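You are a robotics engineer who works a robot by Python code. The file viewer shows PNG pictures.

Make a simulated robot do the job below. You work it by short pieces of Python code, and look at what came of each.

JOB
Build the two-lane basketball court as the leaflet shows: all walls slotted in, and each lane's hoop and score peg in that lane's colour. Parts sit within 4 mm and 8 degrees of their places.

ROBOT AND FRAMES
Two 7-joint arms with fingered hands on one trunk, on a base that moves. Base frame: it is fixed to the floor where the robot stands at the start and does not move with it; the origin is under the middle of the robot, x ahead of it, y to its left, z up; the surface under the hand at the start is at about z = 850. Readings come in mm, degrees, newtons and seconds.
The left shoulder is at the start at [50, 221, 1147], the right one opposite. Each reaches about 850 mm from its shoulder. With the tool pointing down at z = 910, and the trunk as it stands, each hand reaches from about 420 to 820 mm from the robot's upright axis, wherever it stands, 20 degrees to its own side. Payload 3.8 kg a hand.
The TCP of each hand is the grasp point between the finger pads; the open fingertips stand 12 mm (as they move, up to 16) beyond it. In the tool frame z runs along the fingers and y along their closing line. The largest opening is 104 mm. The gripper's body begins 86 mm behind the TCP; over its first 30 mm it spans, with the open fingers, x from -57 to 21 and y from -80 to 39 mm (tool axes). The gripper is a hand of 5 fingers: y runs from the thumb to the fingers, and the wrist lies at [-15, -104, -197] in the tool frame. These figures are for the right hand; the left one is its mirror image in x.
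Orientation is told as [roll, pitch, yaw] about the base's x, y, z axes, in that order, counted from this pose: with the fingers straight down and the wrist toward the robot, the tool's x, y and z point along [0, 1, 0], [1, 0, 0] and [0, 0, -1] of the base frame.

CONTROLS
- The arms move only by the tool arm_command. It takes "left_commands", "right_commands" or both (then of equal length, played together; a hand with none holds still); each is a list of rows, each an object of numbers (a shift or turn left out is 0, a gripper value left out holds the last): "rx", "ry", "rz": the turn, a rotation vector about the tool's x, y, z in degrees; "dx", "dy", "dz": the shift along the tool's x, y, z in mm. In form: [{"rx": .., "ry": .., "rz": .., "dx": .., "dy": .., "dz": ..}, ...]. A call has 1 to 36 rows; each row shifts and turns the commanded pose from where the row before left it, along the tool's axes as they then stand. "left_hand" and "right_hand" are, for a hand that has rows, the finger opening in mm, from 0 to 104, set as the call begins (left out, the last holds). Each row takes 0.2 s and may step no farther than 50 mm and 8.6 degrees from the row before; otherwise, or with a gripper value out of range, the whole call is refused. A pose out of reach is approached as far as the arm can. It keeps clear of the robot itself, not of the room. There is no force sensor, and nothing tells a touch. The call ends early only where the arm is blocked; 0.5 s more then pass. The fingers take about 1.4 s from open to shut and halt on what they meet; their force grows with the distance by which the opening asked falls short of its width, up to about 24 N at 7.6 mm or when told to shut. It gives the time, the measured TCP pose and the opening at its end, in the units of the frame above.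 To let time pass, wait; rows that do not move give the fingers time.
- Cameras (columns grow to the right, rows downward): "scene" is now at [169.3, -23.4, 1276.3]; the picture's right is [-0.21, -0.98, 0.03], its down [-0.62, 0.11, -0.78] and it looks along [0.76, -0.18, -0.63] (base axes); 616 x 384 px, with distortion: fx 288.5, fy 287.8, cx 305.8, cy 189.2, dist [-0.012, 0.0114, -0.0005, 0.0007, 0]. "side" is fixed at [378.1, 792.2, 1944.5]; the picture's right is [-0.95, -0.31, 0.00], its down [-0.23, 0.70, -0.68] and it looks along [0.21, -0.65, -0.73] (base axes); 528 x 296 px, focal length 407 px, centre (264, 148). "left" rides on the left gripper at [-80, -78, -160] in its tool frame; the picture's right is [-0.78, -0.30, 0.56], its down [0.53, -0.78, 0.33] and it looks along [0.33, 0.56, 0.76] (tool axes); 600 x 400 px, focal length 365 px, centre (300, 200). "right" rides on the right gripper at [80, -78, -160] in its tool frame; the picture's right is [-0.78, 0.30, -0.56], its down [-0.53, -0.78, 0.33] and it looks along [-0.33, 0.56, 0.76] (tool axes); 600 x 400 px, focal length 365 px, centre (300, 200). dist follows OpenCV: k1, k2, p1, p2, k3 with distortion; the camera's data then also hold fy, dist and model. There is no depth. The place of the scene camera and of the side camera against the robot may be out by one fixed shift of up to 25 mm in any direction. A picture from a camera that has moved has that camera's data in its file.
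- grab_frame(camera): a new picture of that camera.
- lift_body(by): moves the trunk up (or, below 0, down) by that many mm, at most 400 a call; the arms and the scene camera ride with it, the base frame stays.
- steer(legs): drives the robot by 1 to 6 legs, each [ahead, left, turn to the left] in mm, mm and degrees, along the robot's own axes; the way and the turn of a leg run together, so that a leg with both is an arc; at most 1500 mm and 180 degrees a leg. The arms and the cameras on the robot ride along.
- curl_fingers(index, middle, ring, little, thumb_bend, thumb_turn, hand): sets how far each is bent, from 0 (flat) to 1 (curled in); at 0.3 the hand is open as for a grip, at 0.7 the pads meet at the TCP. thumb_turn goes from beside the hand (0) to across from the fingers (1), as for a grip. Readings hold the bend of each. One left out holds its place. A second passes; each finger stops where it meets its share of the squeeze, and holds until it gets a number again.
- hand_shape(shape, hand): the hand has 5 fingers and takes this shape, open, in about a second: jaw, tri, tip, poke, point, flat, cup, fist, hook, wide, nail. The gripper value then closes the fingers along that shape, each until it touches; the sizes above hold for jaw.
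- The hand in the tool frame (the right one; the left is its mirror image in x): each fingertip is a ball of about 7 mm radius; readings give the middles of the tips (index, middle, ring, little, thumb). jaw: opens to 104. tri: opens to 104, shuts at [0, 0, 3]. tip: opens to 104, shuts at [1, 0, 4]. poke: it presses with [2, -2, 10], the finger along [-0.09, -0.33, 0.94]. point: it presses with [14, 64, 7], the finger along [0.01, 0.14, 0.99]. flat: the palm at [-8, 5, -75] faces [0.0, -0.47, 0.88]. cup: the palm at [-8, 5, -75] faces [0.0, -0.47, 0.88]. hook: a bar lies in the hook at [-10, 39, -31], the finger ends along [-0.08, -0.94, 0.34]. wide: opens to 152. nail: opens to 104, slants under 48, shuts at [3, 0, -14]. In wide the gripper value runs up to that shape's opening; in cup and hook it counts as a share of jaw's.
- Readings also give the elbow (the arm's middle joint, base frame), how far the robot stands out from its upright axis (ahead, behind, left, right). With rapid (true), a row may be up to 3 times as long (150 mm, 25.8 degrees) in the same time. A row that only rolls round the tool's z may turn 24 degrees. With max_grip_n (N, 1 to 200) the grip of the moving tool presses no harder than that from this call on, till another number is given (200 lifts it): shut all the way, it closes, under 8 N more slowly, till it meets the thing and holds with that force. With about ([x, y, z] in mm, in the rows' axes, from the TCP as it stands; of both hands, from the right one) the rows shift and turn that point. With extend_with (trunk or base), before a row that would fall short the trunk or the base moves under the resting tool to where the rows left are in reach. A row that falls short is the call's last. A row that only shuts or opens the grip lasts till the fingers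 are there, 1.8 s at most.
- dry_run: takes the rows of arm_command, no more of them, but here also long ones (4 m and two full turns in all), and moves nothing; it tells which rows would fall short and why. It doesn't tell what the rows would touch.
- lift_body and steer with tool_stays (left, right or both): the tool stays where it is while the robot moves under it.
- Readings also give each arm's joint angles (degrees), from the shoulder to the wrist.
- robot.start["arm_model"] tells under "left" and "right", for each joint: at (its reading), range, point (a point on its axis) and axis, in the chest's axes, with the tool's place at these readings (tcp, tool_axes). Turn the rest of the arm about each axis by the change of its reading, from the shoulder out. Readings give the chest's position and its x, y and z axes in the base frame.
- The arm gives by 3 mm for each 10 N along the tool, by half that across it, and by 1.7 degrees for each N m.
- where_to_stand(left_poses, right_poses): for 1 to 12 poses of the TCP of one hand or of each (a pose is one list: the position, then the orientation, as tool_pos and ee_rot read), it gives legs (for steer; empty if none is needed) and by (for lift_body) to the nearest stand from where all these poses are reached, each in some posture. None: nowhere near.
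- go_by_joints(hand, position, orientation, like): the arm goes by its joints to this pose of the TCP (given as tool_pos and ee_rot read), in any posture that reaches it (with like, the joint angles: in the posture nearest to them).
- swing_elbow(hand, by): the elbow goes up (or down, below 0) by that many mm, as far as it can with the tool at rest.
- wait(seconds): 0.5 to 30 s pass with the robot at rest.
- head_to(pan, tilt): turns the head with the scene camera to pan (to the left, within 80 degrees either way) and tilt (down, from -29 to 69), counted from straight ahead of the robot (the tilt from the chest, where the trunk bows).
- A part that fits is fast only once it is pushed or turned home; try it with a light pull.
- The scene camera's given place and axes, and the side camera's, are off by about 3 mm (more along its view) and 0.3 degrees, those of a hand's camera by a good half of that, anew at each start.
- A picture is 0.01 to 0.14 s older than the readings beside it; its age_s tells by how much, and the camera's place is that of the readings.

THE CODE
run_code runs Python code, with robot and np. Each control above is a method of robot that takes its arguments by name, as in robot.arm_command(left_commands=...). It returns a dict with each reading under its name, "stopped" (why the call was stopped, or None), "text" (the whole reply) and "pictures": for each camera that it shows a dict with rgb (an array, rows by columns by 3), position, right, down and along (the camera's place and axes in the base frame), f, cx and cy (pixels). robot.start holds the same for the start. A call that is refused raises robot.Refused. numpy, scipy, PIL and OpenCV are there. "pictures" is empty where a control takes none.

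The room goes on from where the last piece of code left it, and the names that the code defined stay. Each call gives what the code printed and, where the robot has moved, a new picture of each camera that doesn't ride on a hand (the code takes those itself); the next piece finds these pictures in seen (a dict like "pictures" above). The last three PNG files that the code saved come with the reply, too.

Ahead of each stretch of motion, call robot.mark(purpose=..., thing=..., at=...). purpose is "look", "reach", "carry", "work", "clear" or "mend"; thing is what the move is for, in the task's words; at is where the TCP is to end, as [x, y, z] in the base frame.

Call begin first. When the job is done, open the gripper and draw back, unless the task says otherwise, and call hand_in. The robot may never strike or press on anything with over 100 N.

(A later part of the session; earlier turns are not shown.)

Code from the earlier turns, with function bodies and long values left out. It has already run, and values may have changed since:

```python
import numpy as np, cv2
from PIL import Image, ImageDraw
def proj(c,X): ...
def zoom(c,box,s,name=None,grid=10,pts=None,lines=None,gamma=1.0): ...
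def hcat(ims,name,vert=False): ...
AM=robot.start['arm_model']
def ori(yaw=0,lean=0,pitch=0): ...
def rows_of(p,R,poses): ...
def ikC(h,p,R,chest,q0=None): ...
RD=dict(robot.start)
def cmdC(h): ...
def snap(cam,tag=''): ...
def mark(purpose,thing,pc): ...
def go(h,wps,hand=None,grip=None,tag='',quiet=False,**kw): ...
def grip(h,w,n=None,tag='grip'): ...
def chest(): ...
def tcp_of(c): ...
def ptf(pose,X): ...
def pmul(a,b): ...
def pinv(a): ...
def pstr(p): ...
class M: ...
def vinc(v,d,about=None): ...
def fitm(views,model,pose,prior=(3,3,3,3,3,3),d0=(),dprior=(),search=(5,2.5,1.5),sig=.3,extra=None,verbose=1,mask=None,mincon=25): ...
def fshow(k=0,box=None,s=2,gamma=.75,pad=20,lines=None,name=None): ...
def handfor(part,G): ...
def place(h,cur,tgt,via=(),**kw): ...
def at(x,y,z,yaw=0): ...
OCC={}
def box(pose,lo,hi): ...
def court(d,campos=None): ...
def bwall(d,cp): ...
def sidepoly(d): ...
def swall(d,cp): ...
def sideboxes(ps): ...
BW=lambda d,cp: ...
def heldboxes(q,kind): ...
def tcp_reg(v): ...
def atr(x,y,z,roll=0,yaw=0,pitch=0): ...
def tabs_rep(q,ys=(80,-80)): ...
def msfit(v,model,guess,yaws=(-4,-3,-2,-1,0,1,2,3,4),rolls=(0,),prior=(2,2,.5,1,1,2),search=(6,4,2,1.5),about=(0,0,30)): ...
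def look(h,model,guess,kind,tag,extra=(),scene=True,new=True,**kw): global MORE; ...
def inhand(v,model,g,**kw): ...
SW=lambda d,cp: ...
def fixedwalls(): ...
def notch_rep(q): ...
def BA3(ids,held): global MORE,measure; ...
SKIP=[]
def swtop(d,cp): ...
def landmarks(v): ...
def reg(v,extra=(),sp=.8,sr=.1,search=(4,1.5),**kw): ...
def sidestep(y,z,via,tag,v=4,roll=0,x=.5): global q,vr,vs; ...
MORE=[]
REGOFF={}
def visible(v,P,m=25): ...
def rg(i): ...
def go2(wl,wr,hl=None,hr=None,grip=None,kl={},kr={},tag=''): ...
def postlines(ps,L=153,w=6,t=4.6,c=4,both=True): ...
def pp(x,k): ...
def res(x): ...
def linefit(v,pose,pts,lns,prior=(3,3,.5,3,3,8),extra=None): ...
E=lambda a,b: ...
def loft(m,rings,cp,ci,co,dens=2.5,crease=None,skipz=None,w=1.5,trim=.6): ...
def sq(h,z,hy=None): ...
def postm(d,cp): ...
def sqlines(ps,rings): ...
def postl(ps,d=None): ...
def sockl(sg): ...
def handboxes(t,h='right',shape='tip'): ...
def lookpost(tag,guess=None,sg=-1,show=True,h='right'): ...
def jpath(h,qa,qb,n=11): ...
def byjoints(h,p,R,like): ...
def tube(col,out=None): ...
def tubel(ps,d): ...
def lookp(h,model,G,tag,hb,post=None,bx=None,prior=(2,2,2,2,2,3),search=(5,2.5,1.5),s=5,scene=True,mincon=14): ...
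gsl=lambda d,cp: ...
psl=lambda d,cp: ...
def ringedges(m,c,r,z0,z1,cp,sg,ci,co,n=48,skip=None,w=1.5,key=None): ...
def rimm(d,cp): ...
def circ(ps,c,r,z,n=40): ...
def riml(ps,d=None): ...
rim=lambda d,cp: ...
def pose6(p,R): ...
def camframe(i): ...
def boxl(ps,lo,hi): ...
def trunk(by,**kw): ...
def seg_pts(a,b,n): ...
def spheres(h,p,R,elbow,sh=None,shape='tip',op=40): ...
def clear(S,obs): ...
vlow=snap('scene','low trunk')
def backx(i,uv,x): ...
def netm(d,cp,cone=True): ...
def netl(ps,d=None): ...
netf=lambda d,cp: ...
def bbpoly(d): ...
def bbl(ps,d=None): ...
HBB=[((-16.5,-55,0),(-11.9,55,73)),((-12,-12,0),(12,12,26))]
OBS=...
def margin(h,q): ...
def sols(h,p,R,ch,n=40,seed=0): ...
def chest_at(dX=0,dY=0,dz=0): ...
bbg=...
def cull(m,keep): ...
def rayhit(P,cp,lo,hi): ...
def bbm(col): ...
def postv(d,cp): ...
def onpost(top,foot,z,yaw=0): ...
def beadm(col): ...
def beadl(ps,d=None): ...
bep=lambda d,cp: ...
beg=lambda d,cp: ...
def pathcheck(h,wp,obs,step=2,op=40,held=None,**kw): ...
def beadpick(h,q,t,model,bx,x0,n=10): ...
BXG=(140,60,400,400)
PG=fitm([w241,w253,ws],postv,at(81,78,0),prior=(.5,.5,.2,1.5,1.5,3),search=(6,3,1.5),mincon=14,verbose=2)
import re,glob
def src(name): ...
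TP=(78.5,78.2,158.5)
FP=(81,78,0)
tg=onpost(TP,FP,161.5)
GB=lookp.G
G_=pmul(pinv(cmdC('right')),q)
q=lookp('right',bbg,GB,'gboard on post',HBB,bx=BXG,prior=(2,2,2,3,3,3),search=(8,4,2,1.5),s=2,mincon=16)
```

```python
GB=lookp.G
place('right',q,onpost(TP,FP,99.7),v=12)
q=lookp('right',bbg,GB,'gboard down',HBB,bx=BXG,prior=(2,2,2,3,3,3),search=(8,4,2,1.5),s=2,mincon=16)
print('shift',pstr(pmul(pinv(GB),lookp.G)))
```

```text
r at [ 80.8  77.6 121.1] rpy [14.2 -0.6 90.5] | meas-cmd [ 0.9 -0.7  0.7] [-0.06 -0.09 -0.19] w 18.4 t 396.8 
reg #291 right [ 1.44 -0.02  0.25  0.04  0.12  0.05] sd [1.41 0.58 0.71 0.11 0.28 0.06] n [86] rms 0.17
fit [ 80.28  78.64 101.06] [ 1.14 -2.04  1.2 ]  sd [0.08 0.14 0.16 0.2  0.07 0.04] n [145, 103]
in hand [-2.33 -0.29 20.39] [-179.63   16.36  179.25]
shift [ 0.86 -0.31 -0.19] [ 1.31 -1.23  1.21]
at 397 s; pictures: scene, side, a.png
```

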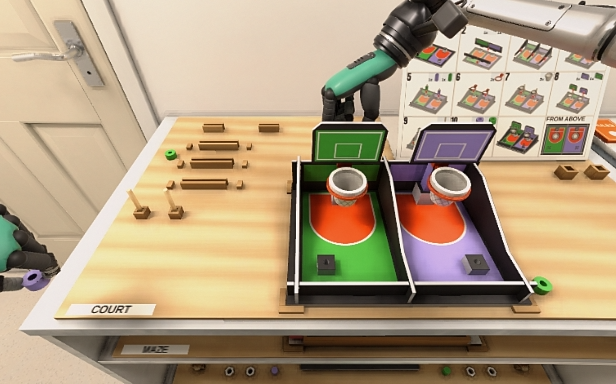

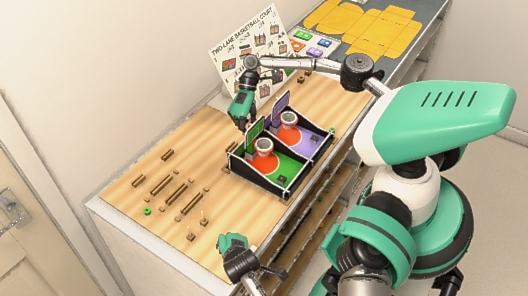

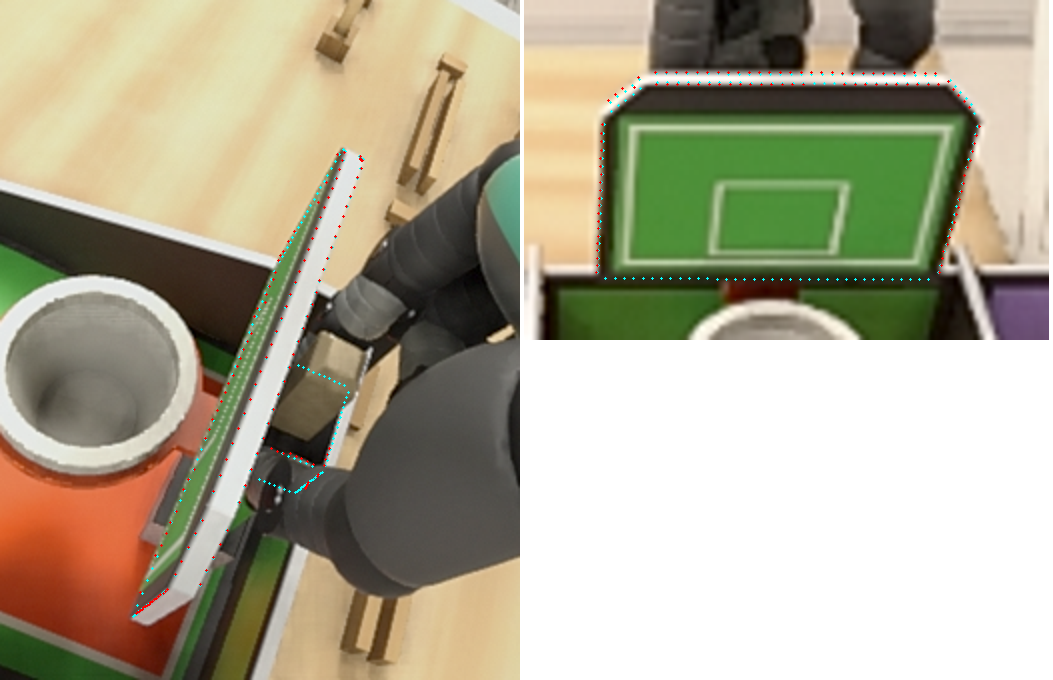

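```python
qgb=q
s=snap('scene','pegs'); ws=reg(s,sp=1.0,sr=.15,search=(6,3,1.5))
wl=reg(vlow,sp=1.0,sr=.15,search=(6,3,1.5)) if 'dx' not in vlow else vlow
print(wl['position'],ws['position'])
def cyl(c,r,z0,z1): 
    ps=at(c[0],c[1],0); return [circ(ps,(0,0),r,z0),circ(ps,(0,0),r,z1)]
def sqz(c,w,z): return [[(c[0]+a*w/2,c[1]+b*w/2,z) for a,b in((1,1),(-1,1),(-1,-1),(1,-1),(1,1))]]
ims=[]
for v in (ws,wl):
    for c in((48.1,379.4),(47.8,441.9)):
        u=proj(v,[(c[0],c[1],22)])[0]
        ims.append(zoom(v,(u[0]-22,u[1]-30,u[0]+22,u[1]+30),6,None,0,lines=cyl(c,4,5,54)))
hcat(ims,'a.png')
ims=[]
for v in (ws,wl):
    for c in((-65,112),(-65,-112)):
        u=proj(v,[(c[0],c[1],10)])[0]
        ims.append(zoom(v,(u[0]-22,u[1]-22,u[0]+22,u[1]+22),6,None,0,gamma=.55,lines=sqz(c,26,16)+cyl(c,4.5,16,16)))
hcat(ims,'b.png')
print(OCC['sock'])
```

```text
reg #293 scene [ 2.55  2.61 -0.22  0.01 -0.01  0.04] sd [1.01 0.9  0.68 0.1  0.12 0.09] n [177] rms 0.13
reg #208 scene [ 2.32  2.78 -0.23  0.06  0.03  0.02] sd [0.22 0.27 0.2  0.04 0.05 0.04] n [240] rms 0.13
[-181.16   -8.7   207.74] [-297.86  141.31  389.55]
(0, [((array([81.3, 78. ,  0. ]), array([[ 1., -0.,  0.],
       [ 0.,  1.,  0.],
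       [ 0.,  0.,  1.]])), array([-16.5, -16.5,   0. ]), array([16.5, 16.5, 30. ])), ((array([ 81.3, -78. ,   0. ]), array([[ 1., -0.,  0.],
       [ 0.,  1.,  0.],
       [ 0.,  0.,  1.]])), array([-16.5, -16.5,   0. ]), array([16.5, 16.5, 30. ])), ((array([-65., 112.,   0.]), array([[ 1., -0.,  0.],
       [ 0.,  1.,  0.],
       [ 0.,  0.,  1.]])), array([-13., -13.,   0.]), array([13., 13., 16.])), ((array([ -65., -112.,    0.]), array([[ 1., -0.,  0.],
       [ 0.,  1.,  0.],
       [ 0.,  0.,  1.]])), array([-13., -13.,   0.]), array([13., 13., 16.]))])
at 397 s; pictures: a.png, b.png
```

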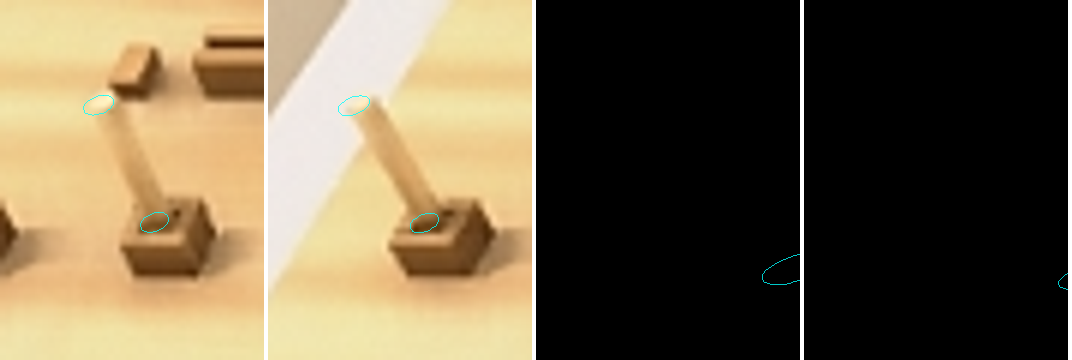

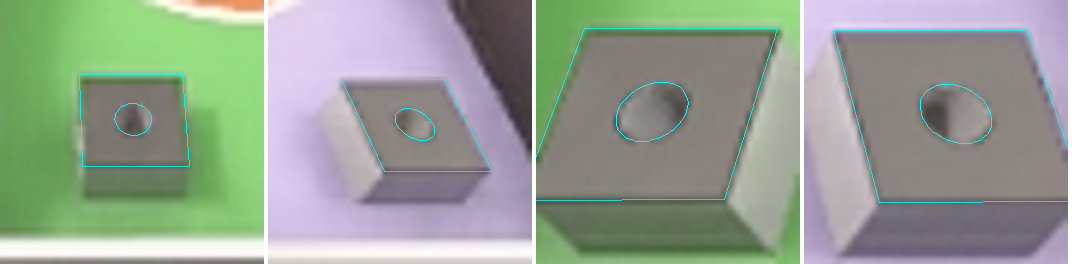

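```python
t=open('libA.py').read()
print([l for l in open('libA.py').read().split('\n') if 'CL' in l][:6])
def sockm(col):
    def f(d,cp):
        H,w,r=d[:3]; m=M(); loft(m,[sq(w,0),sq(w,H)],cp,'n'+col,col,dens=1.5,crease=('any',8),w=1.25)
        m.arc((0,0,H),r,0,360,20,-1,'any','any',1.0); return m.done()
    return f
print(sq(26,0))
MORE[:]=[]; SKIP[:]=['sock']
SK={}; ims=[]
for col,y in(('green',112),('purple',-112)):
    ps,d=fitm([wl,ws],sockm(col),at(-65,y,0),prior=(2,2,.01,.01,.01,1),d0=(16,26,4.5),dprior=(.3,.5,.5),search=(3,2,1.2),mincon=10); SK[col]=ps
    ims.append(fshow(0,s=6,pad=6,gamma=.6))
SKIP[:]=[]
hcat(ims,'a.png')
```

```text
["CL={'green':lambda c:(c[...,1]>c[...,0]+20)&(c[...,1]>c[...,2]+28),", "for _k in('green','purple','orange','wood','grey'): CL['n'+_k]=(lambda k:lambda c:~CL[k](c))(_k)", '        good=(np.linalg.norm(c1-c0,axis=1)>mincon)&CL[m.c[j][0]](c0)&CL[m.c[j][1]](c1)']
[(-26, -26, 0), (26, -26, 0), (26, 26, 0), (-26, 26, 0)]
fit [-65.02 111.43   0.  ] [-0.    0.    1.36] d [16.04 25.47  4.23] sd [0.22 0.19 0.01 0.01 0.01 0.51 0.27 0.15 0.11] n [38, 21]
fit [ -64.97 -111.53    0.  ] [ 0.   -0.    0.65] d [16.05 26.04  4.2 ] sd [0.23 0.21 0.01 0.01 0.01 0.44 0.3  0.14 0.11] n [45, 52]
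at 397 s; pictures: a.png
```

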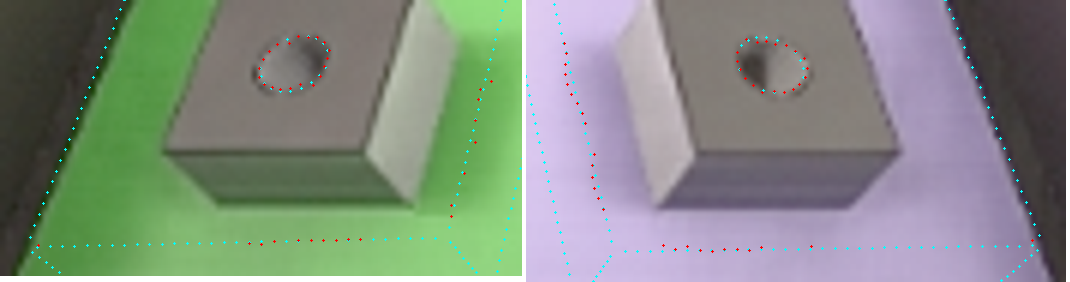

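```python
MORE[:]=[]; SKIP[:]=['sock']
SK={}; ims=[]
for col,y in(('green',112),('purple',-112)):
    ps,d=fitm([wl,ws],sockm(col),at(-65,y,0),prior=(2,2,.01,.01,.01,1),d0=(16,13,4.5),dprior=(.3,.5,.5),search=(3,2,1.2),mincon=10); SK[col]=ps
    ims.append(fshow(0,s=7,pad=6,gamma=.6))
SKIP[:]=[]
hcat(ims,'a.png')
ims=[]
for c in((-65,112),(-65,-112)):
    u=proj(wl,[(c[0],c[1],16)])[0]
    ims.append(zoom(wl,(u[0]-12,u[1]-12,u[0]+12,u[1]+12),20,None,0,gamma=.55))
hcat(ims,'b.png')
```

```text
fit [-64.96 111.64   0.  ] [ 0.    0.   -0.04] d [16.24 12.81  4.2 ] sd [0.11 0.08 0.01 0.01 0.01 0.26 0.2  0.05 0.12] n [128, 88]
fit [ -64.63 -112.01   -0.  ] [-0.    0.    0.27] d [15.54 12.99  4.23] sd [0.12 0.09 0.01 0.01 0.01 0.22 0.21 0.05 0.1 ] n [130, 105]
at 397 s; pictures: a.png, b.png
```

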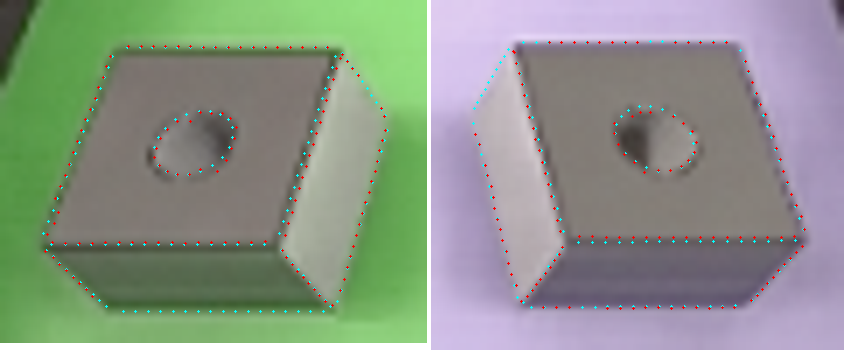

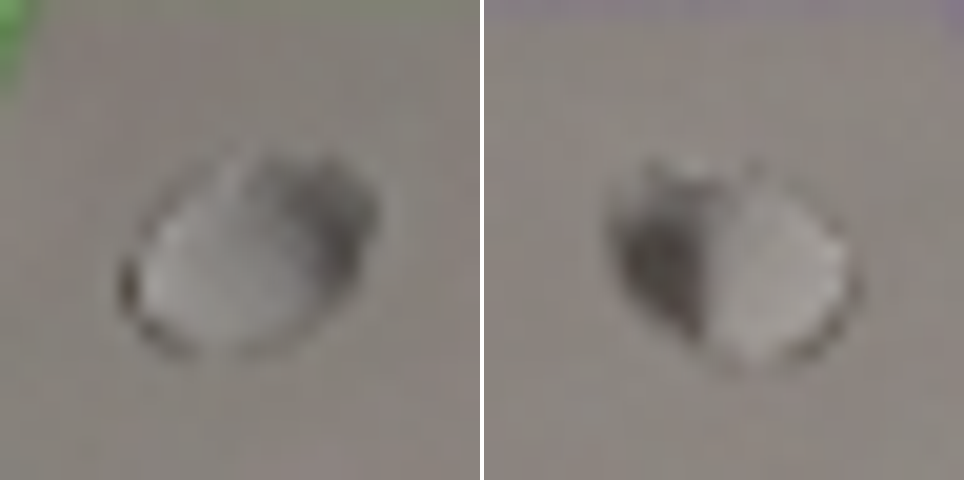

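```python
OBS['gboard']=[box(qgb,lo,hi) for _,lo,hi in OBS['pboard']]
OCC['gboard']=(OCC['pboard'][0],[box(qgb,lo,hi) for _,lo,hi in OCC['pboard'][1]]) if isinstance(OCC['pboard'],tuple) else None
print(OCC['pboard'][0], OCC['pboard'][1][0][1:])
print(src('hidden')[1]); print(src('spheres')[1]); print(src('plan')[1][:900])
p,R=cmdC('right')
wp=[(p+[32,0,25],R),(np.array([118,130,160.]),ori(85,12)),(np.array([70,330,125.]),ori(62,2)),(np.array([48.5,378.5,78.]),ori(55,0))]
pathcheck('right',wp,OBS,step=1,op=40,v=35)
```

```text
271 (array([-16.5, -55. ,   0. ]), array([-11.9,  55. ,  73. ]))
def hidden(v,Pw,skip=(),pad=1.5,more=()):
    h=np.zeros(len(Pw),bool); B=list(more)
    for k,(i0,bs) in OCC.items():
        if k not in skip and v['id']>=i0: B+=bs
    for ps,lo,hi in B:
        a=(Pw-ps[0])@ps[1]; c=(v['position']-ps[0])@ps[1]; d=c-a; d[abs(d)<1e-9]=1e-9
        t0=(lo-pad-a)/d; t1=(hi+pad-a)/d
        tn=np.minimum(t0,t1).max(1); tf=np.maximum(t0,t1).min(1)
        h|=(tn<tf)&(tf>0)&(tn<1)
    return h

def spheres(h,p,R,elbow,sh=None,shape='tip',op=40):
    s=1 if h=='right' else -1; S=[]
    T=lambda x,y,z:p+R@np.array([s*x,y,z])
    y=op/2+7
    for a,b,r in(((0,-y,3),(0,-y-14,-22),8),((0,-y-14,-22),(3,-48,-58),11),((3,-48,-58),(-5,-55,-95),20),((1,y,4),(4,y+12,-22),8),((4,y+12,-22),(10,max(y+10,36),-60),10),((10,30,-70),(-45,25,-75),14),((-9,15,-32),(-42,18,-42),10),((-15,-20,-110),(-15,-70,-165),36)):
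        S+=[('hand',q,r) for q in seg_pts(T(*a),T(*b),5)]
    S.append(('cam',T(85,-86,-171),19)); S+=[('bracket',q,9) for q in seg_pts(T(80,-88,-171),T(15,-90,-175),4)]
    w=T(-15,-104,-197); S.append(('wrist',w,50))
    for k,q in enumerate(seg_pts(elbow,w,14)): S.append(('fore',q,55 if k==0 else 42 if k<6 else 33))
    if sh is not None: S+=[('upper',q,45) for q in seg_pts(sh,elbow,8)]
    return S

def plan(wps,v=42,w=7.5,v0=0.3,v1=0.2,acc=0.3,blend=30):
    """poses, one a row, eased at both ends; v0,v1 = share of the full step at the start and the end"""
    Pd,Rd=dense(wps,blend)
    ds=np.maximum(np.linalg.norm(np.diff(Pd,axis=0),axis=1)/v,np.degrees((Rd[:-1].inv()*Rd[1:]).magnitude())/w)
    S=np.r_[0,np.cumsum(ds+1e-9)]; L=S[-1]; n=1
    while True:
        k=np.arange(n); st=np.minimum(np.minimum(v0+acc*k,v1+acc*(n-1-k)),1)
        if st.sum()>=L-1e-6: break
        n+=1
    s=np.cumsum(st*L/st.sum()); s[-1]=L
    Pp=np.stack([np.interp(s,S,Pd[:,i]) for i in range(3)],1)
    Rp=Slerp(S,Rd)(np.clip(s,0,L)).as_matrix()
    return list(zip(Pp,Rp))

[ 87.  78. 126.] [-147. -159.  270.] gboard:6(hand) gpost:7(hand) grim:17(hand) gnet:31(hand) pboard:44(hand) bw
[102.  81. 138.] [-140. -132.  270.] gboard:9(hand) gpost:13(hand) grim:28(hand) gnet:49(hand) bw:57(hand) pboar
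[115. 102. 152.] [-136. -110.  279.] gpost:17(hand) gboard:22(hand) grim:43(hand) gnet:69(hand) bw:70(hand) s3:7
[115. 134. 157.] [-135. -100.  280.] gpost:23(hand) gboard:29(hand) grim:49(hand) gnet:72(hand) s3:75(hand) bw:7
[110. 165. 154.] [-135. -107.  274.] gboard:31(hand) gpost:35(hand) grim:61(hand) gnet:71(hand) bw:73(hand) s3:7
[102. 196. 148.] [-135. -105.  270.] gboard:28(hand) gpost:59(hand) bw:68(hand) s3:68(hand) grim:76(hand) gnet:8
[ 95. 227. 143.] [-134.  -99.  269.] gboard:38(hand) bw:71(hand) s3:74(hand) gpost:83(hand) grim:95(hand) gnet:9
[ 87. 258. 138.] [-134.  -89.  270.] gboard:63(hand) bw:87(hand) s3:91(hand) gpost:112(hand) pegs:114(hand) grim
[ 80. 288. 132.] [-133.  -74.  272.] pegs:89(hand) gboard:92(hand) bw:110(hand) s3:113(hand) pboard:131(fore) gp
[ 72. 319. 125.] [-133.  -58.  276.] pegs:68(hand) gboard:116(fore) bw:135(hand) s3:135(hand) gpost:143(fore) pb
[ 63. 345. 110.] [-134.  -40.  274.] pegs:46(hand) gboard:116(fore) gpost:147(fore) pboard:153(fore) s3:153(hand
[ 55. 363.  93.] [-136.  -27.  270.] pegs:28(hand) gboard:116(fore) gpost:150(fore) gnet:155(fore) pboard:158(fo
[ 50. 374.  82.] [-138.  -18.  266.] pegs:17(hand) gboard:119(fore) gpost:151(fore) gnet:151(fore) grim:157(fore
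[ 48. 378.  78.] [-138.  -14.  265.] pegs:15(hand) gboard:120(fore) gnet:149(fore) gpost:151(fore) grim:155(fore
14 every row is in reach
at 397 s; pictures: scene, side
```

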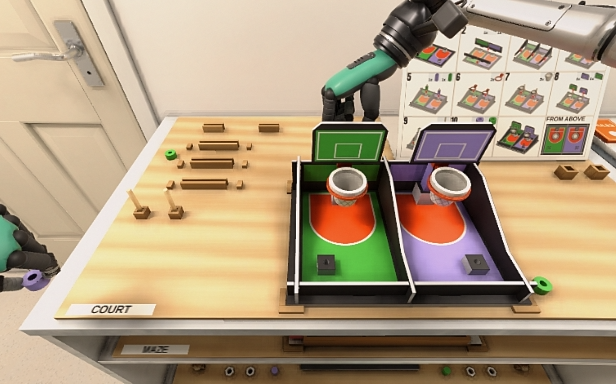

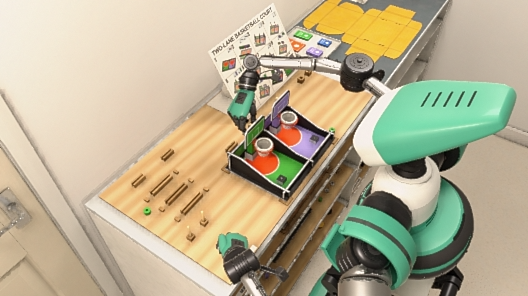

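```python
OCC['gboard']=(293,[box(qgb,lo,hi) for _,lo,hi in OCC['pboard'][1]])
mark('clear','green backboard',p+[32,0,25])
grip('right',40)
mark('reach','score peg',wp[-1][0])
go('right',wp,v=35)
v=snap('right','peg1 hover'); Image.fromarray(v['rgb']).resize((1200,800),Image.BICUBIC).save('a.png')
```

```text
grip r at [ 80.8  77.6 121. ] rpy [14.2 -0.6 90.5] | meas-cmd [ 0.9 -0.7  0.6] [-0.06 -0.09 -0.19] w 39.4 t 398.5 
   tips [[-0.1, 27.3, 3.8], [-9.4, -3.9, -47.4], [-24.8, -6.9, -56.3], [-37.1, -8.3, -62.6], [-0.1, -29.2, 3.4]] [0.54, 0.93, 0.95, 0.96, 0.55, 1.0]
 r at [ 49.1 378.   78. ] rpy [ 0.2 -0.1 55.2] | meas-cmd [ 0.6 -0.5 -0. ] [0.2  0.11 0.16] w 39.6 t 401.8
at 402 s; pictures: scene, side, a.png
```

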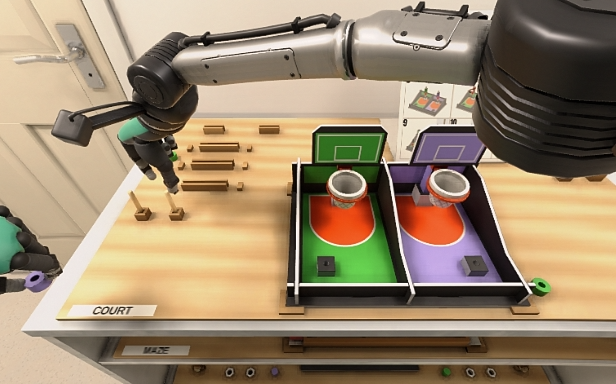

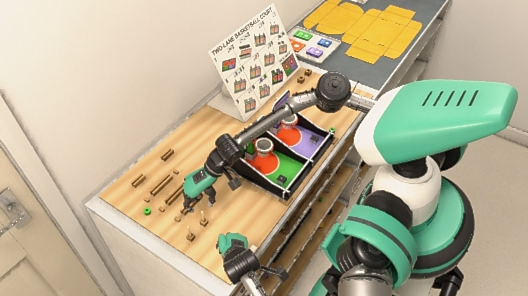

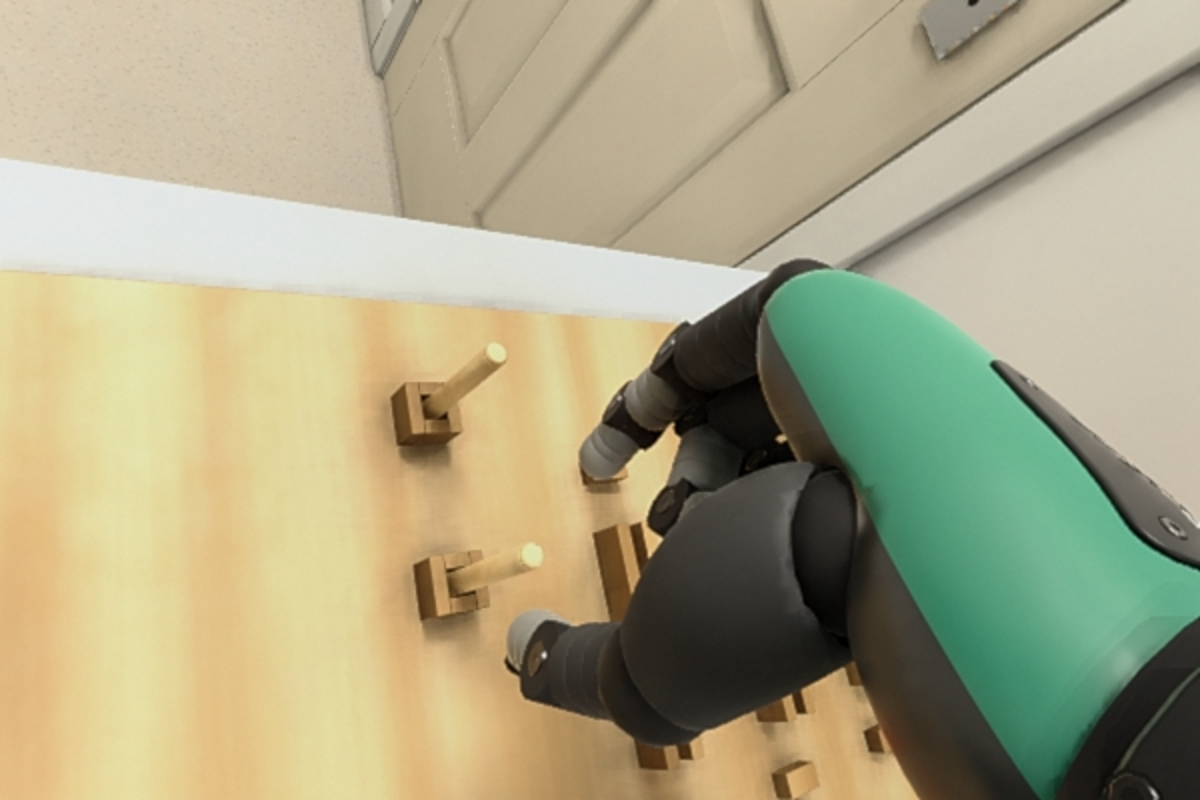

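```python
vp=v
a=zoom(vp,(195,255,285,325),7,None,0,lines=cyl((48.1,379.4),4,4,54)); b=zoom(vp,(185,160,275,230),7,None,0)
hcat([a,b],'a.png')
hcat([zoom(vp,(250,264,280,292),18,None,0,gamma=1.6),zoom(vp,(232,164,262,192),18,None,0,gamma=1.6)],'b.png')
```

```text
at 402 s; pictures: a.png, b.png
```

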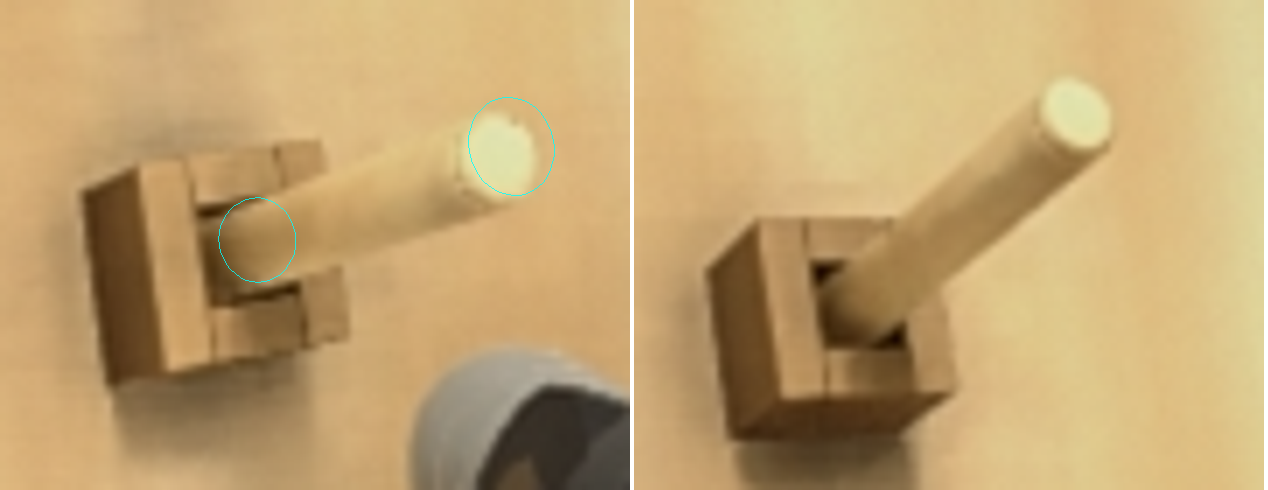

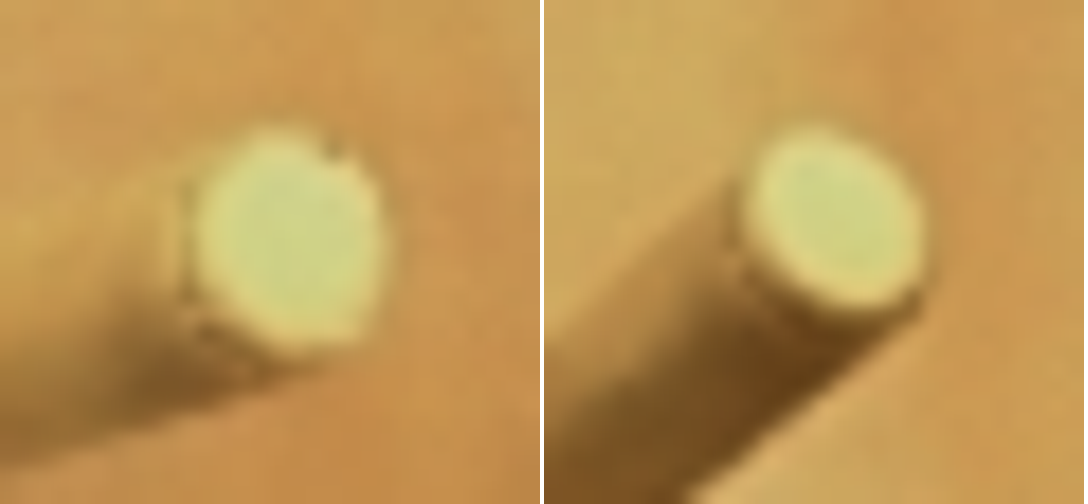

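```python
def holdm(d,cp):
    H,w,hw=d[:3]; m=M(); loft(m,[sq(w,0),sq(w,H)],cp,'any','any',dens=1.5,crease=('any',8),w=1.25)
    S=np.array(sq(hw,H))
    for i in range(4):
        a,b=S[i],S[(i+1)%4]; c=(a+b)/2*[1,1,0]; m.seg(a+(b-a)*.05,b-(b-a)*.05,6,c/np.linalg.norm(c),'any','any',1.)
    return m.done()
def pegm(z0=-60,z1=-3,top=True,foot=False,ci='any',co='any'):
    """origin: middle of the top face, z up; d = length, radius, radius of the end face, chamfer length"""
    def f(d,cp):
        L,r,re,ch=d[:4]; m=M(); az=np.arctan2(cp[1],cp[0]); b=np.arccos(min(.99,r/np.hypot(cp[0],cp[1])))
        for sg in(1,-1):
            u=np.array([np.cos(az+sg*b),np.sin(az+sg*b),0])
            zz=np.linspace(z0,z1,4)
            for k in range(3): m.seg(u*r+[0,0,zz[k]],u*r+[0,0,zz[k+1]],max(2,int((z1-z0)/7)),-u,ci,co,1.5)
        if top: m.arc((0,0,0),re,0,360,16,1,ci,'any',1.25)
        if foot: m.arc((0,0,-L+ch),r,np.degrees(az)-65,np.degrees(az)+65,8,1,ci,co,1.25)
        return m.done()
    return f
def pegl(ps,d=None):
    L,r,re,ch=PG if d is None else d; return [circ(ps,(0,0),re,0),circ(ps,(0,0),r,-ch),circ(ps,(0,0),r,-L+ch),circ(ps,(0,0),re,-L)]
wv=vinc(vp,REGOFF['right']); s=snap('scene','peg1 hover'); ws=reg(s,sp=1.0,sr=.15,search=(6,3,1.5))
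HO={}; ims=[]
for k,c in enumerate(((48.1,379.4),(47.8,441.9))):
    MORE[:]=[]
    up=proj(wv,[(c[0],c[1],4),(c[0],c[1],54)])
    def msk(uv,up=up):
        a,b=up; t=np.clip((uv-a)@(b-a)/((b-a)@(b-a)),0,1); return np.linalg.norm(uv-(a+t[:,None]*(b-a)),axis=1)>7.5
    ps,d=fitm([wv],holdm,at(c[0],c[1],-9.5),prior=(3,3,.01,.01,.01,3),d0=(14,10,5),dprior=(2,1,1),search=(5,3,1.5),mincon=14,mask=msk); HO[k]=ps
    ims.append(fshow(0,s=7,pad=6))
hcat(ims,'a.png')
```

```text
reg #295 scene [ 2.25  2.66 -0.15  0.01 -0.03  0.05] sd [1.04 0.93 0.68 0.1  0.12 0.09] n [179] rms 0.15
fit [ 47.33 378.31  -9.5 ] [-0.   -0.    0.13] d [15.    9.65  4.79] sd [0.09 0.05 0.01 0.01 0.01 0.35 0.23 0.05 0.09] n [83]
fit [ 47.19 440.27  -9.5 ] [ 0.  -0.   0.3] d [15.33  9.54  4.72] sd [0.09 0.09 0.01 0.01 0.01 0.33 0.23 0.04 0.11] n [101]
at 402 s; pictures: a.png
```

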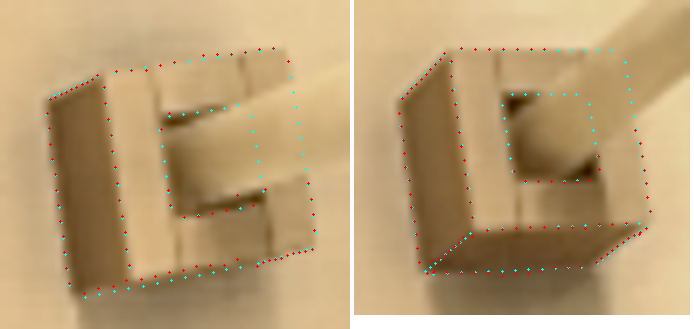

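```python
PP={}; ims=[]
for k in (0,1):
    c=HO[k][0]
    ex=lambda ps,c=c:(ptf(ps,(0,0,-55))[:2]-c[:2])/.3
    ps,d=fitm([wv],pegm(-42,-3),at(c[0],c[1],53),prior=(.5,.5,4,.7,.7,.01),d0=(63,3.9,3.2,1.5),dprior=(.01,.5,.5,.01),search=(4,2.5,1.5),mincon=10,extra=ex,verbose=2); PP[k]=ps
    ims.append(fshow(0,s=7,pad=6,gamma=1.2))
hcat(ims,'a.png')
ims=[]
for k in (0,1):
    u=proj(ws,[PP[k][0]-[0,0,30]])[0]; ims.append(zoom(ws,(u[0]-22,u[1]-30,u[0]+22,u[1]+30),8,None,0,lines=pegl(PP[k],(63,3.9,3.2,1.5)),gamma=1.5))
hcat(ims,'b.png')
```

```text
fit [ 47.32 378.59  55.19] [-0.15  0.01 -0.  ] d [63.    3.99  3.33  1.5 ] sd [0.41 0.1  0.71 0.19 0.45 0.01 0.01 0.05 0.07 0.01] n [40]
  #294 0:5/-0.1 1:5/0.1 2:5/0.0 3:5/-0.0 4:2/-0.1 5:2/0.1 6:16/0.0
fit [ 47.17 440.35  55.68] [-0.17 -0.09  0.  ] d [63.    3.79  3.17  1.5 ] sd [0.34 0.26 0.6  0.33 0.4  0.01 0.01 0.05 0.11 0.01] n [46]
  #294 0:5/0.0 1:5/-0.0 2:5/-0.1 3:5/-0.8 4:5/0.1 5:5/0.1 6:16/0.0
at 402 s; pictures: a.png, b.png
```

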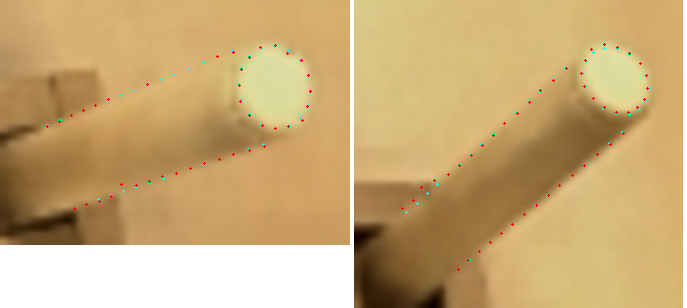

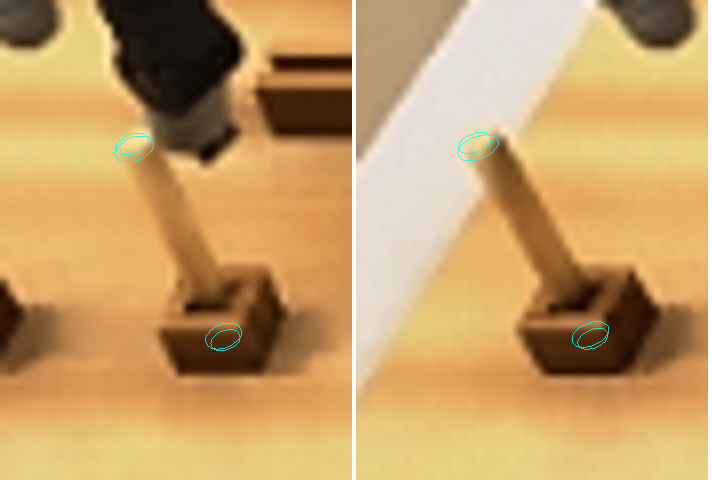

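```python
PG=(65,4.0,3.25,1.5)
p,R=cmdC('right'); t=tcp_of(vp); t=(t[0]+REGOFF['right'][:3],t[1])
tg=ptf(PP[0],(0,0,-20))-R@[0.7,-0.5,3.5]
pg=p+(tg-t[0]); print(pg)
mark('reach','score peg',pg)
go('right',[(pg,R)],v=13,hand=22,v0=.4,v1=.3)
print(RD['right_fingertips'])
v1=snap('right','peg1 open'); t=tcp_of(v1); t=(t[0]+REGOFF['right'][:3],t[1]); w1=vinc(v1,REGOFF['right'])
MORE[:]=[]
ps=fitm([w1],lambda d,cp:pegm(-42,-3)(PG,cp),PP[0],prior=(2,2,.5,.3,.3,.01),search=(5,2.5,1.5),mincon=10,verbose=2)
print('pinch point in hand',((ptf(ps,(0,0,-20))-t[0])@t[1]).round(2))
fshow(0,box=(210,220,330,340),s=6,lines=pegl(ps),name='a.png')
```

```text
[ 47.49 378.8   38.53]
 r at [ 48.7 378.3  38.4] rpy [ 0.2 -0.2 55.2] | meas-cmd [ 1.2 -0.5 -0.1] [0.28 0.05 0.16] w 21.9 t 403.4 
[[-0.2, 18.3, 4.1], [-9.4, -3.9, -47.4], [-24.7, -6.8, -54.9], [-36.6, -8.4, -62.0], [0.3, -19.4, 2.6]]
fit [ 47.73 379.05  55.02] [ 0.1  -0.05 -0.  ]  sd [0.47 0.11 0.58 0.29 0.31 0.01] n [36]
  #296 0:5/-0.3 1:5/0.2 2:5/0.1 3:4/0.2 5:1/0.4 6:16/-0.1
pinch point in hand [ 1.63 -1.51  4.1 ]
at 403 s; pictures: scene, side, a.png
```

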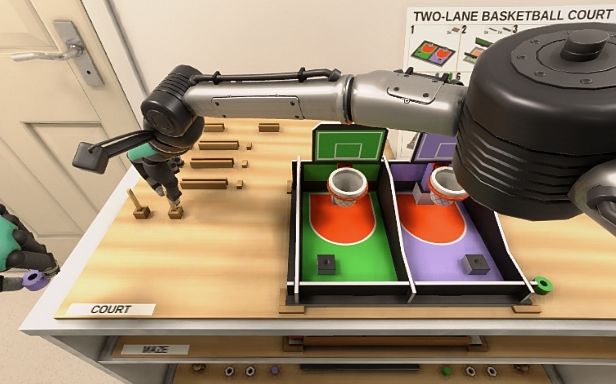

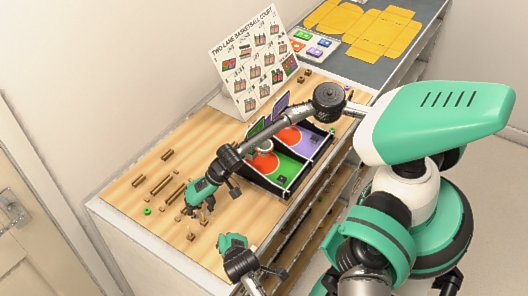

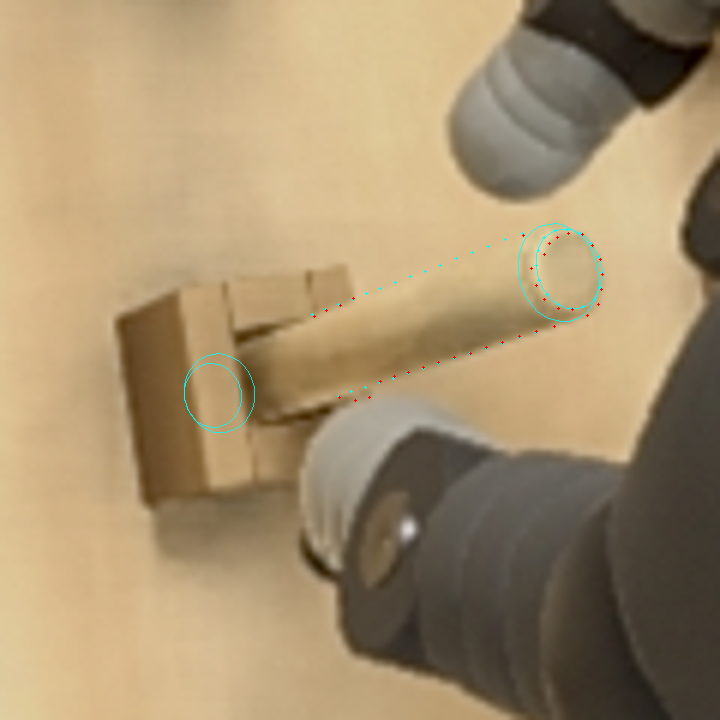

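```python
grip('right',0,10)
v2=snap('right','peg1 gripped'); t=tcp_of(v2); t=(t[0]+REGOFF['right'][:3],t[1]); w2=vinc(v2,REGOFF['right'])
def fingerbox(t,h):
    tp=np.array(RD[h+'_fingertips']); th=tp[4]
    return [box(t,th-[7,25,30],th+[7,6,6])]
def pegfit(V,ps,z0=-42,z1=-3,top=True,foot=False,prior=(2,2,.5,3,3,.01),search=(5,2.5,1.5),mincon=10,extra=None,verbose=2,ci='any',co='any',mask=None):
    return fitm(V,lambda d,cp:pegm(z0,z1,top,foot,ci,co)(PG,cp),ps,prior=prior,search=search,mincon=mincon,verbose=verbose,extra=extra,mask=mask)
ps2=pegfit([w2],ps)
GP=pmul(pinv(t),ps2); print('in hand: top',GP[0].round(2),'pinch',ptf(GP,(0,0,-20)).round(2),'foot',ptf(GP,(0,0,-65)).round(2))
fshow(0,box=(210,220,330,340),s=6,lines=pegl(ps2),name='a.png')
```

```text
grip r at [ 48.4 378.2  38.2] rpy [ 0.1 -0.2 55.3] | meas-cmd [ 0.9 -0.6 -0.3] [ 0.22 -0.03  0.26] w 7.0 t 404.7 
   tips [[1.1, 8.9, 3.2], [-9.4, -2.7, -48.6], [-25.0, -7.3, -57.7], [-36.0, -8.0, -63.6], [-0.1, -9.1, 2.6]] [0.69, 0.94, 0.96, 0.98, 0.68, 1.0]
fit [ 49.48 381.06  55.1 ] [-1.75 -4.72  0.08]  sd [0.39 0.12 0.5  0.85 2.88 0.01] n [35]
  #297 0:2/0.7 1:1/0.0 2:5/0.1 3:5/0.3 4:5/-0.2 5:5/0.1 6:12/-0.7
in hand: top [  1.22   1.19 -16.14] pinch [-0.54  1.59  3.78] foot [-4.51  2.49 48.6 ]
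at 405 s; pictures: scene, side, a.png
```

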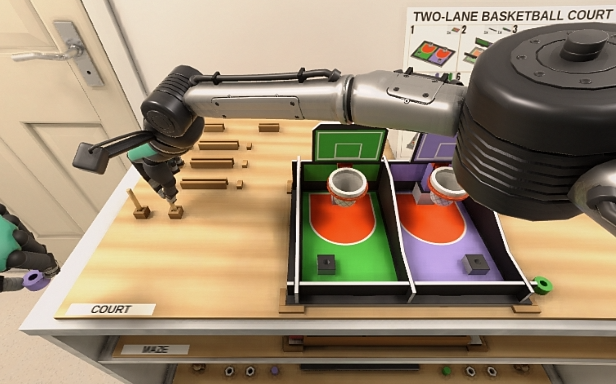

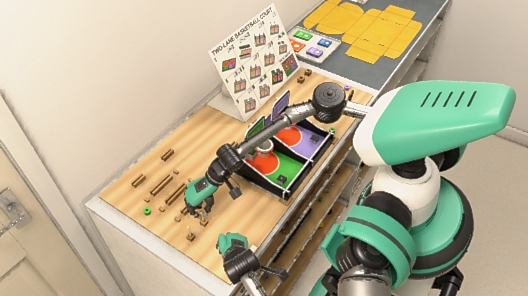

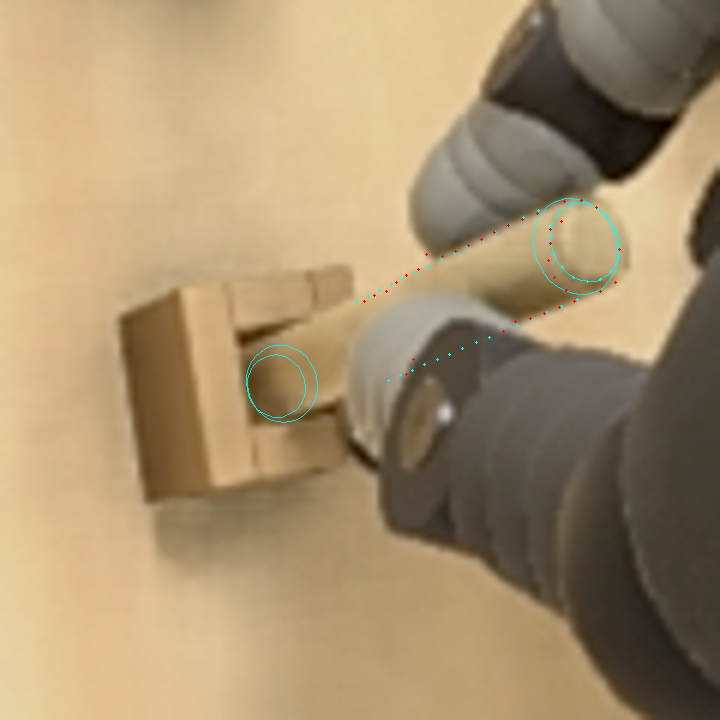

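```python
p,R=cmdC('right')
held=lambda t:[('peg',ptf(t,(0,0,z)),4) for z in(10,20,30,40,46)]
O2={k:v for k,v in OBS.items() if k!='pegs'}; O2['peg2']=[OBS['pegs'][1]]; O2['fw']=OCC['fw'][1]
wp=[(p+[0,0,28],R),(np.array([20,330,105.]),ori(56)),(np.array([-60,160,115.]),ori(58)),(np.array([-68,-50,112.]),ori(60)),(np.array([-65,-105,98.]),ori(60)),(np.array([-65,-112,78.]),ori(60))]
pathcheck('right',wp,O2,step=1,op=8,held=held,v=40,v0=.2)
pc,Rc=chest(); sh=pc+Rc@np.array(AM['right']['point'][1])
for c,yw in(((-65,-112),60),((-65,112),90),((-65,112),80)):
    P=np.array([c[0],c[1],48.5]); q_,e_,pts=ikC('right',P,ori(yw),chest(),RD['right_joint angles']); print(np.round(q_),np.round(e_,2),clear(spheres('right',P,ori(yw),pts[3],sh,op=24),O2))
```

```text
[ 47. 379.  46.] [-139.  -14.  260.] peg2:25(hand) gboard:107(fore) gnet:137(fore) grim:142(fore) gpost:144(fore
[ 45. 374.  64.] [-138.  -21.  257.] peg2:38(hand) gboard:112(fore) gnet:141(fore) grim:146(fore) gpost:146(fore
[ 34. 356.  85.] [-135.  -44.  266.] peg2:63(hand) gboard:121(fore) gpost:153(fore) gnet:154(fore) pboard:155(fo
[ 19. 326. 102.] [-134.  -79.  273.] peg2:98(hand) gboard:131(wrist) s3:143(hand) pboard:154(fore) gpost:161(for
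[  3. 293. 107.] [-137. -116.  274.] gboard:115(hand) s3:122(hand) peg2:131(hand) bw:142(hand) grim:142(hand) gn
[-13. 259. 109.] [-145. -152.  273.] s3:96(hand) gboard:96(hand) grim:118(hand) gnet:120(hand) bw:127(hand) fw:1
[-29. 225. 111.] [-158. -187.  272.] s3:66(peg) gboard:84(hand) fw:96(peg) grim:97(hand) gnet:101(hand) bw:121(h
[-45. 192. 113.] [-175. -220.  271.] s3:38(peg) gboard:65(hand) fw:69(peg) grim:78(hand) gnet:83(hand) gpost:113
[-58. 156. 115.] [-198. -252.  270.] s3:26(peg) fw:56(peg) gboard:57(hand) grim:64(hand) gnet:64(hand) gpost:96(
[-62. 119. 114.] [-224. -281.  269.] s3:41(peg) grim:51(hand) gnet:52(hand) fw:53(peg) gboard:58(hand) gpost:81(
[-63.  82. 114.] [-254. -306.  268.] grim:49(hand) gnet:50(hand) fw:52(peg) gboard:60(hand) s3:73(peg) gpost:76(
[-64.  44. 113.] [-285. -326.  268.] s2:48(peg) grim:50(hand) fw:50(peg) gnet:52(hand) gboard:62(hand) gpost:82(
[-66.   7. 113.] [-316. -341.  270.] s2:27(peg) fw:49(peg) grim:58(hand) gnet:60(hand) gboard:65(hand) pboard:66
[-67. -30. 112.] [-346. -351.  273.] s2:37(peg) fw:47(peg) pnet:53(hand) prim:59(hand) pboard:62(hand) grim:80(h
[-67. -68. 107.] [-372. -357.  275.] fw:44(peg) pnet:47(hand) prim:52(hand) pboard:61(hand) s2:66(peg) ppost:78(
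[-66. -96.  98.] [-388. -360.  276.] pnet:37(hand) fw:40(peg) prim:43(hand) s1:55(peg) pboard:60(hand) ppost:75(
[ -65. -109.   85.] [-395. -361.  276.] pnet:26(hand) prim:31(hand) fw:36(peg) s1:40(peg) pboard:60(hand) ppost:77(
[ -65. -112.   78.] [-397. -361.  276.] pnet:22(hand) prim:25(hand) fw:35(peg) s1:36(peg) pboard:60(hand) ppost:77(
18 every row is in reach
[ 99.  90. -96. 122. 107. -53. -35.] 0.0 prim:6(hand) pnet:11(hand) s1:20(hand) fw:25(hand) pboard:62(hand) gbead:65(hand)
[ 91.  50. -88. 115. 103. -56. -31.] 0.0 grim:15(hand) s3:17(hand) gnet:21(hand) fw:32(hand) gboard:67(hand) s2:72(hand)
[ 95.  52. -92. 119.  96. -51. -17.] 0.0 grim:8(hand) gnet:14(hand) s3:15(hand) fw:31(hand) gboard:64(hand) s2:74(hand)
at 405 s; pictures: scene, side
```

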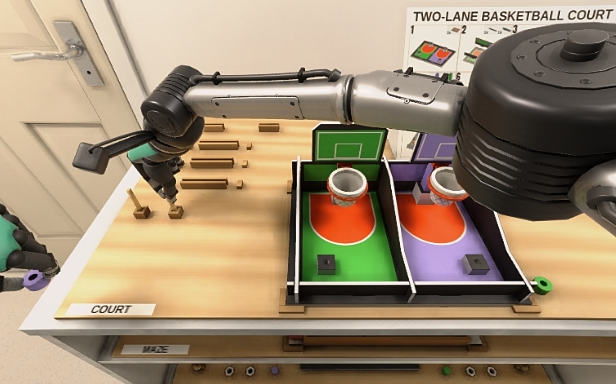

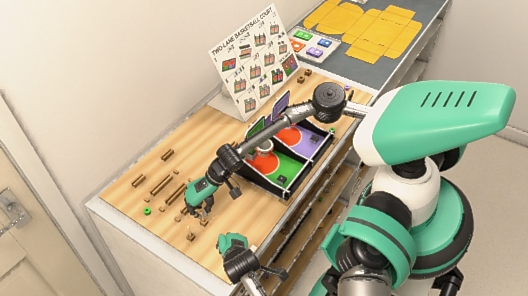

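```python
for yw in(20,30,40,50,75):
    P=np.array([-65,-112,48.5]); q_,e_,pts=ikC('right',P,ori(yw),chest(),RD['right_joint angles']); print(yw,np.round(q_),np.round(e_,2),clear(spheres('right',P,ori(yw),pts[3],sh,op=24),O2))
print(OBS['prim']); print([a['range'] for a in AM['right']] if isinstance(AM['right'],list) else AM['right']['range'])
```

```text
20 [ 103.   94. -101.  137.   68.  -52.   29.] 0.0 fw:18(hand) prim:22(hand) pnet:24(hand) s1:29(hand) gbead:73(hand) pboard:75(hand)
30 [ 103.   94. -101.  134.   78.  -50.   12.] 0.0 fw:19(hand) prim:25(hand) s1:26(hand) pnet:26(hand) pboard:69(hand) gbead:71(hand)
40 [ 102.   94. -100.  130.   89.  -49.   -4.] 0.0 prim:19(hand) fw:21(hand) pnet:23(hand) s1:24(hand) pboard:65(hand) gbead:68(hand)
50 [101.  92. -98. 126.  99. -50. -20.] 0.0 prim:12(hand) pnet:17(hand) s1:22(hand) fw:23(hand) pboard:63(hand) gbead:66(hand)
75 [ 95.  85. -92. 116. 116. -61. -53.] 0.0 prim:6(hand) pnet:8(hand) s1:18(hand) fw:29(hand) pboard:63(hand) gbead:64(hand)
[((array([ 80.29, -78.57,  87.23]), array([[ 1.  , -0.  , -0.05],
       [ 0.  ,  1.  ,  0.02],
       [ 0.05, -0.02,  1.  ]])), array([-13., -13.,  -1.]), array([13., 13., 15.])), ((array([ 80.29, -78.57,  87.23]), array([[ 1.  , -0.  , -0.05],
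       [ 0.  ,  1.  ,  0.02],
       [ 0.05, -0.02,  1.  ]])), array([-84., -33.,  -1.]), array([-13.,  33.,   5.]))]
[[-66.0, 170.0], [-23.0, 147.0], [-147.0, 147.0], [2.0, 144.0], [-164.0, 164.0], [-115.0, 115.0], [-172.0, 172.0]]
at 405 s; pictures: none, as the robot has not moved
```

```python
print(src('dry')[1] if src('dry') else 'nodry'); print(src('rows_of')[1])
p,R=cmdC('right')
A=np.array
wp=[(p+[0,0,28],R),(A([20,330,105.]),ori(54)),(A([-60,160,115.]),ori(50)),(A([-68,-50,112.]),ori(46)),(A([-65,-105,98.]),ori(45)),(A([-65,-112,78.]),ori(45))]
chain=wp+[(A([-65,-112,47.]),ori(45)),(A([-65,-112,90.]),ori(45)),(A([-65,0,110.]),ori(47)),(A([-50,200,110.]),ori(50)),(A([47,440,80.]),ori(55)),(A([47,440,38.]),ori(55)),(A([47,440,70.]),ori(55)),(A([-60,200,110.]),ori(80)),(A([-65,112,100.]),ori(90)),(A([-65,112,47.]),ori(90))]
r=robot.dry_run(right_commands=rows_of(p,R,chain)); print(r['text'][:900])
```

```text
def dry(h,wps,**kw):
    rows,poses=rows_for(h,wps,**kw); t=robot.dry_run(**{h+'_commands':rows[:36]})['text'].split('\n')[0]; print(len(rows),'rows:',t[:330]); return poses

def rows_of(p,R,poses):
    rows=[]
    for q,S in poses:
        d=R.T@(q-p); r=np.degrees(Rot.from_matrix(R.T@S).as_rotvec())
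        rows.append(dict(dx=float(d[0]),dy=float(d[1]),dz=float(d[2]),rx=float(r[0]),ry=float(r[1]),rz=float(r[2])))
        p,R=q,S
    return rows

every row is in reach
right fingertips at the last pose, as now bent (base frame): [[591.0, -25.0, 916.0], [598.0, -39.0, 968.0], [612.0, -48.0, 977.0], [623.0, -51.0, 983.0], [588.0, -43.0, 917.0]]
at 405 s; pictures: scene, side
```

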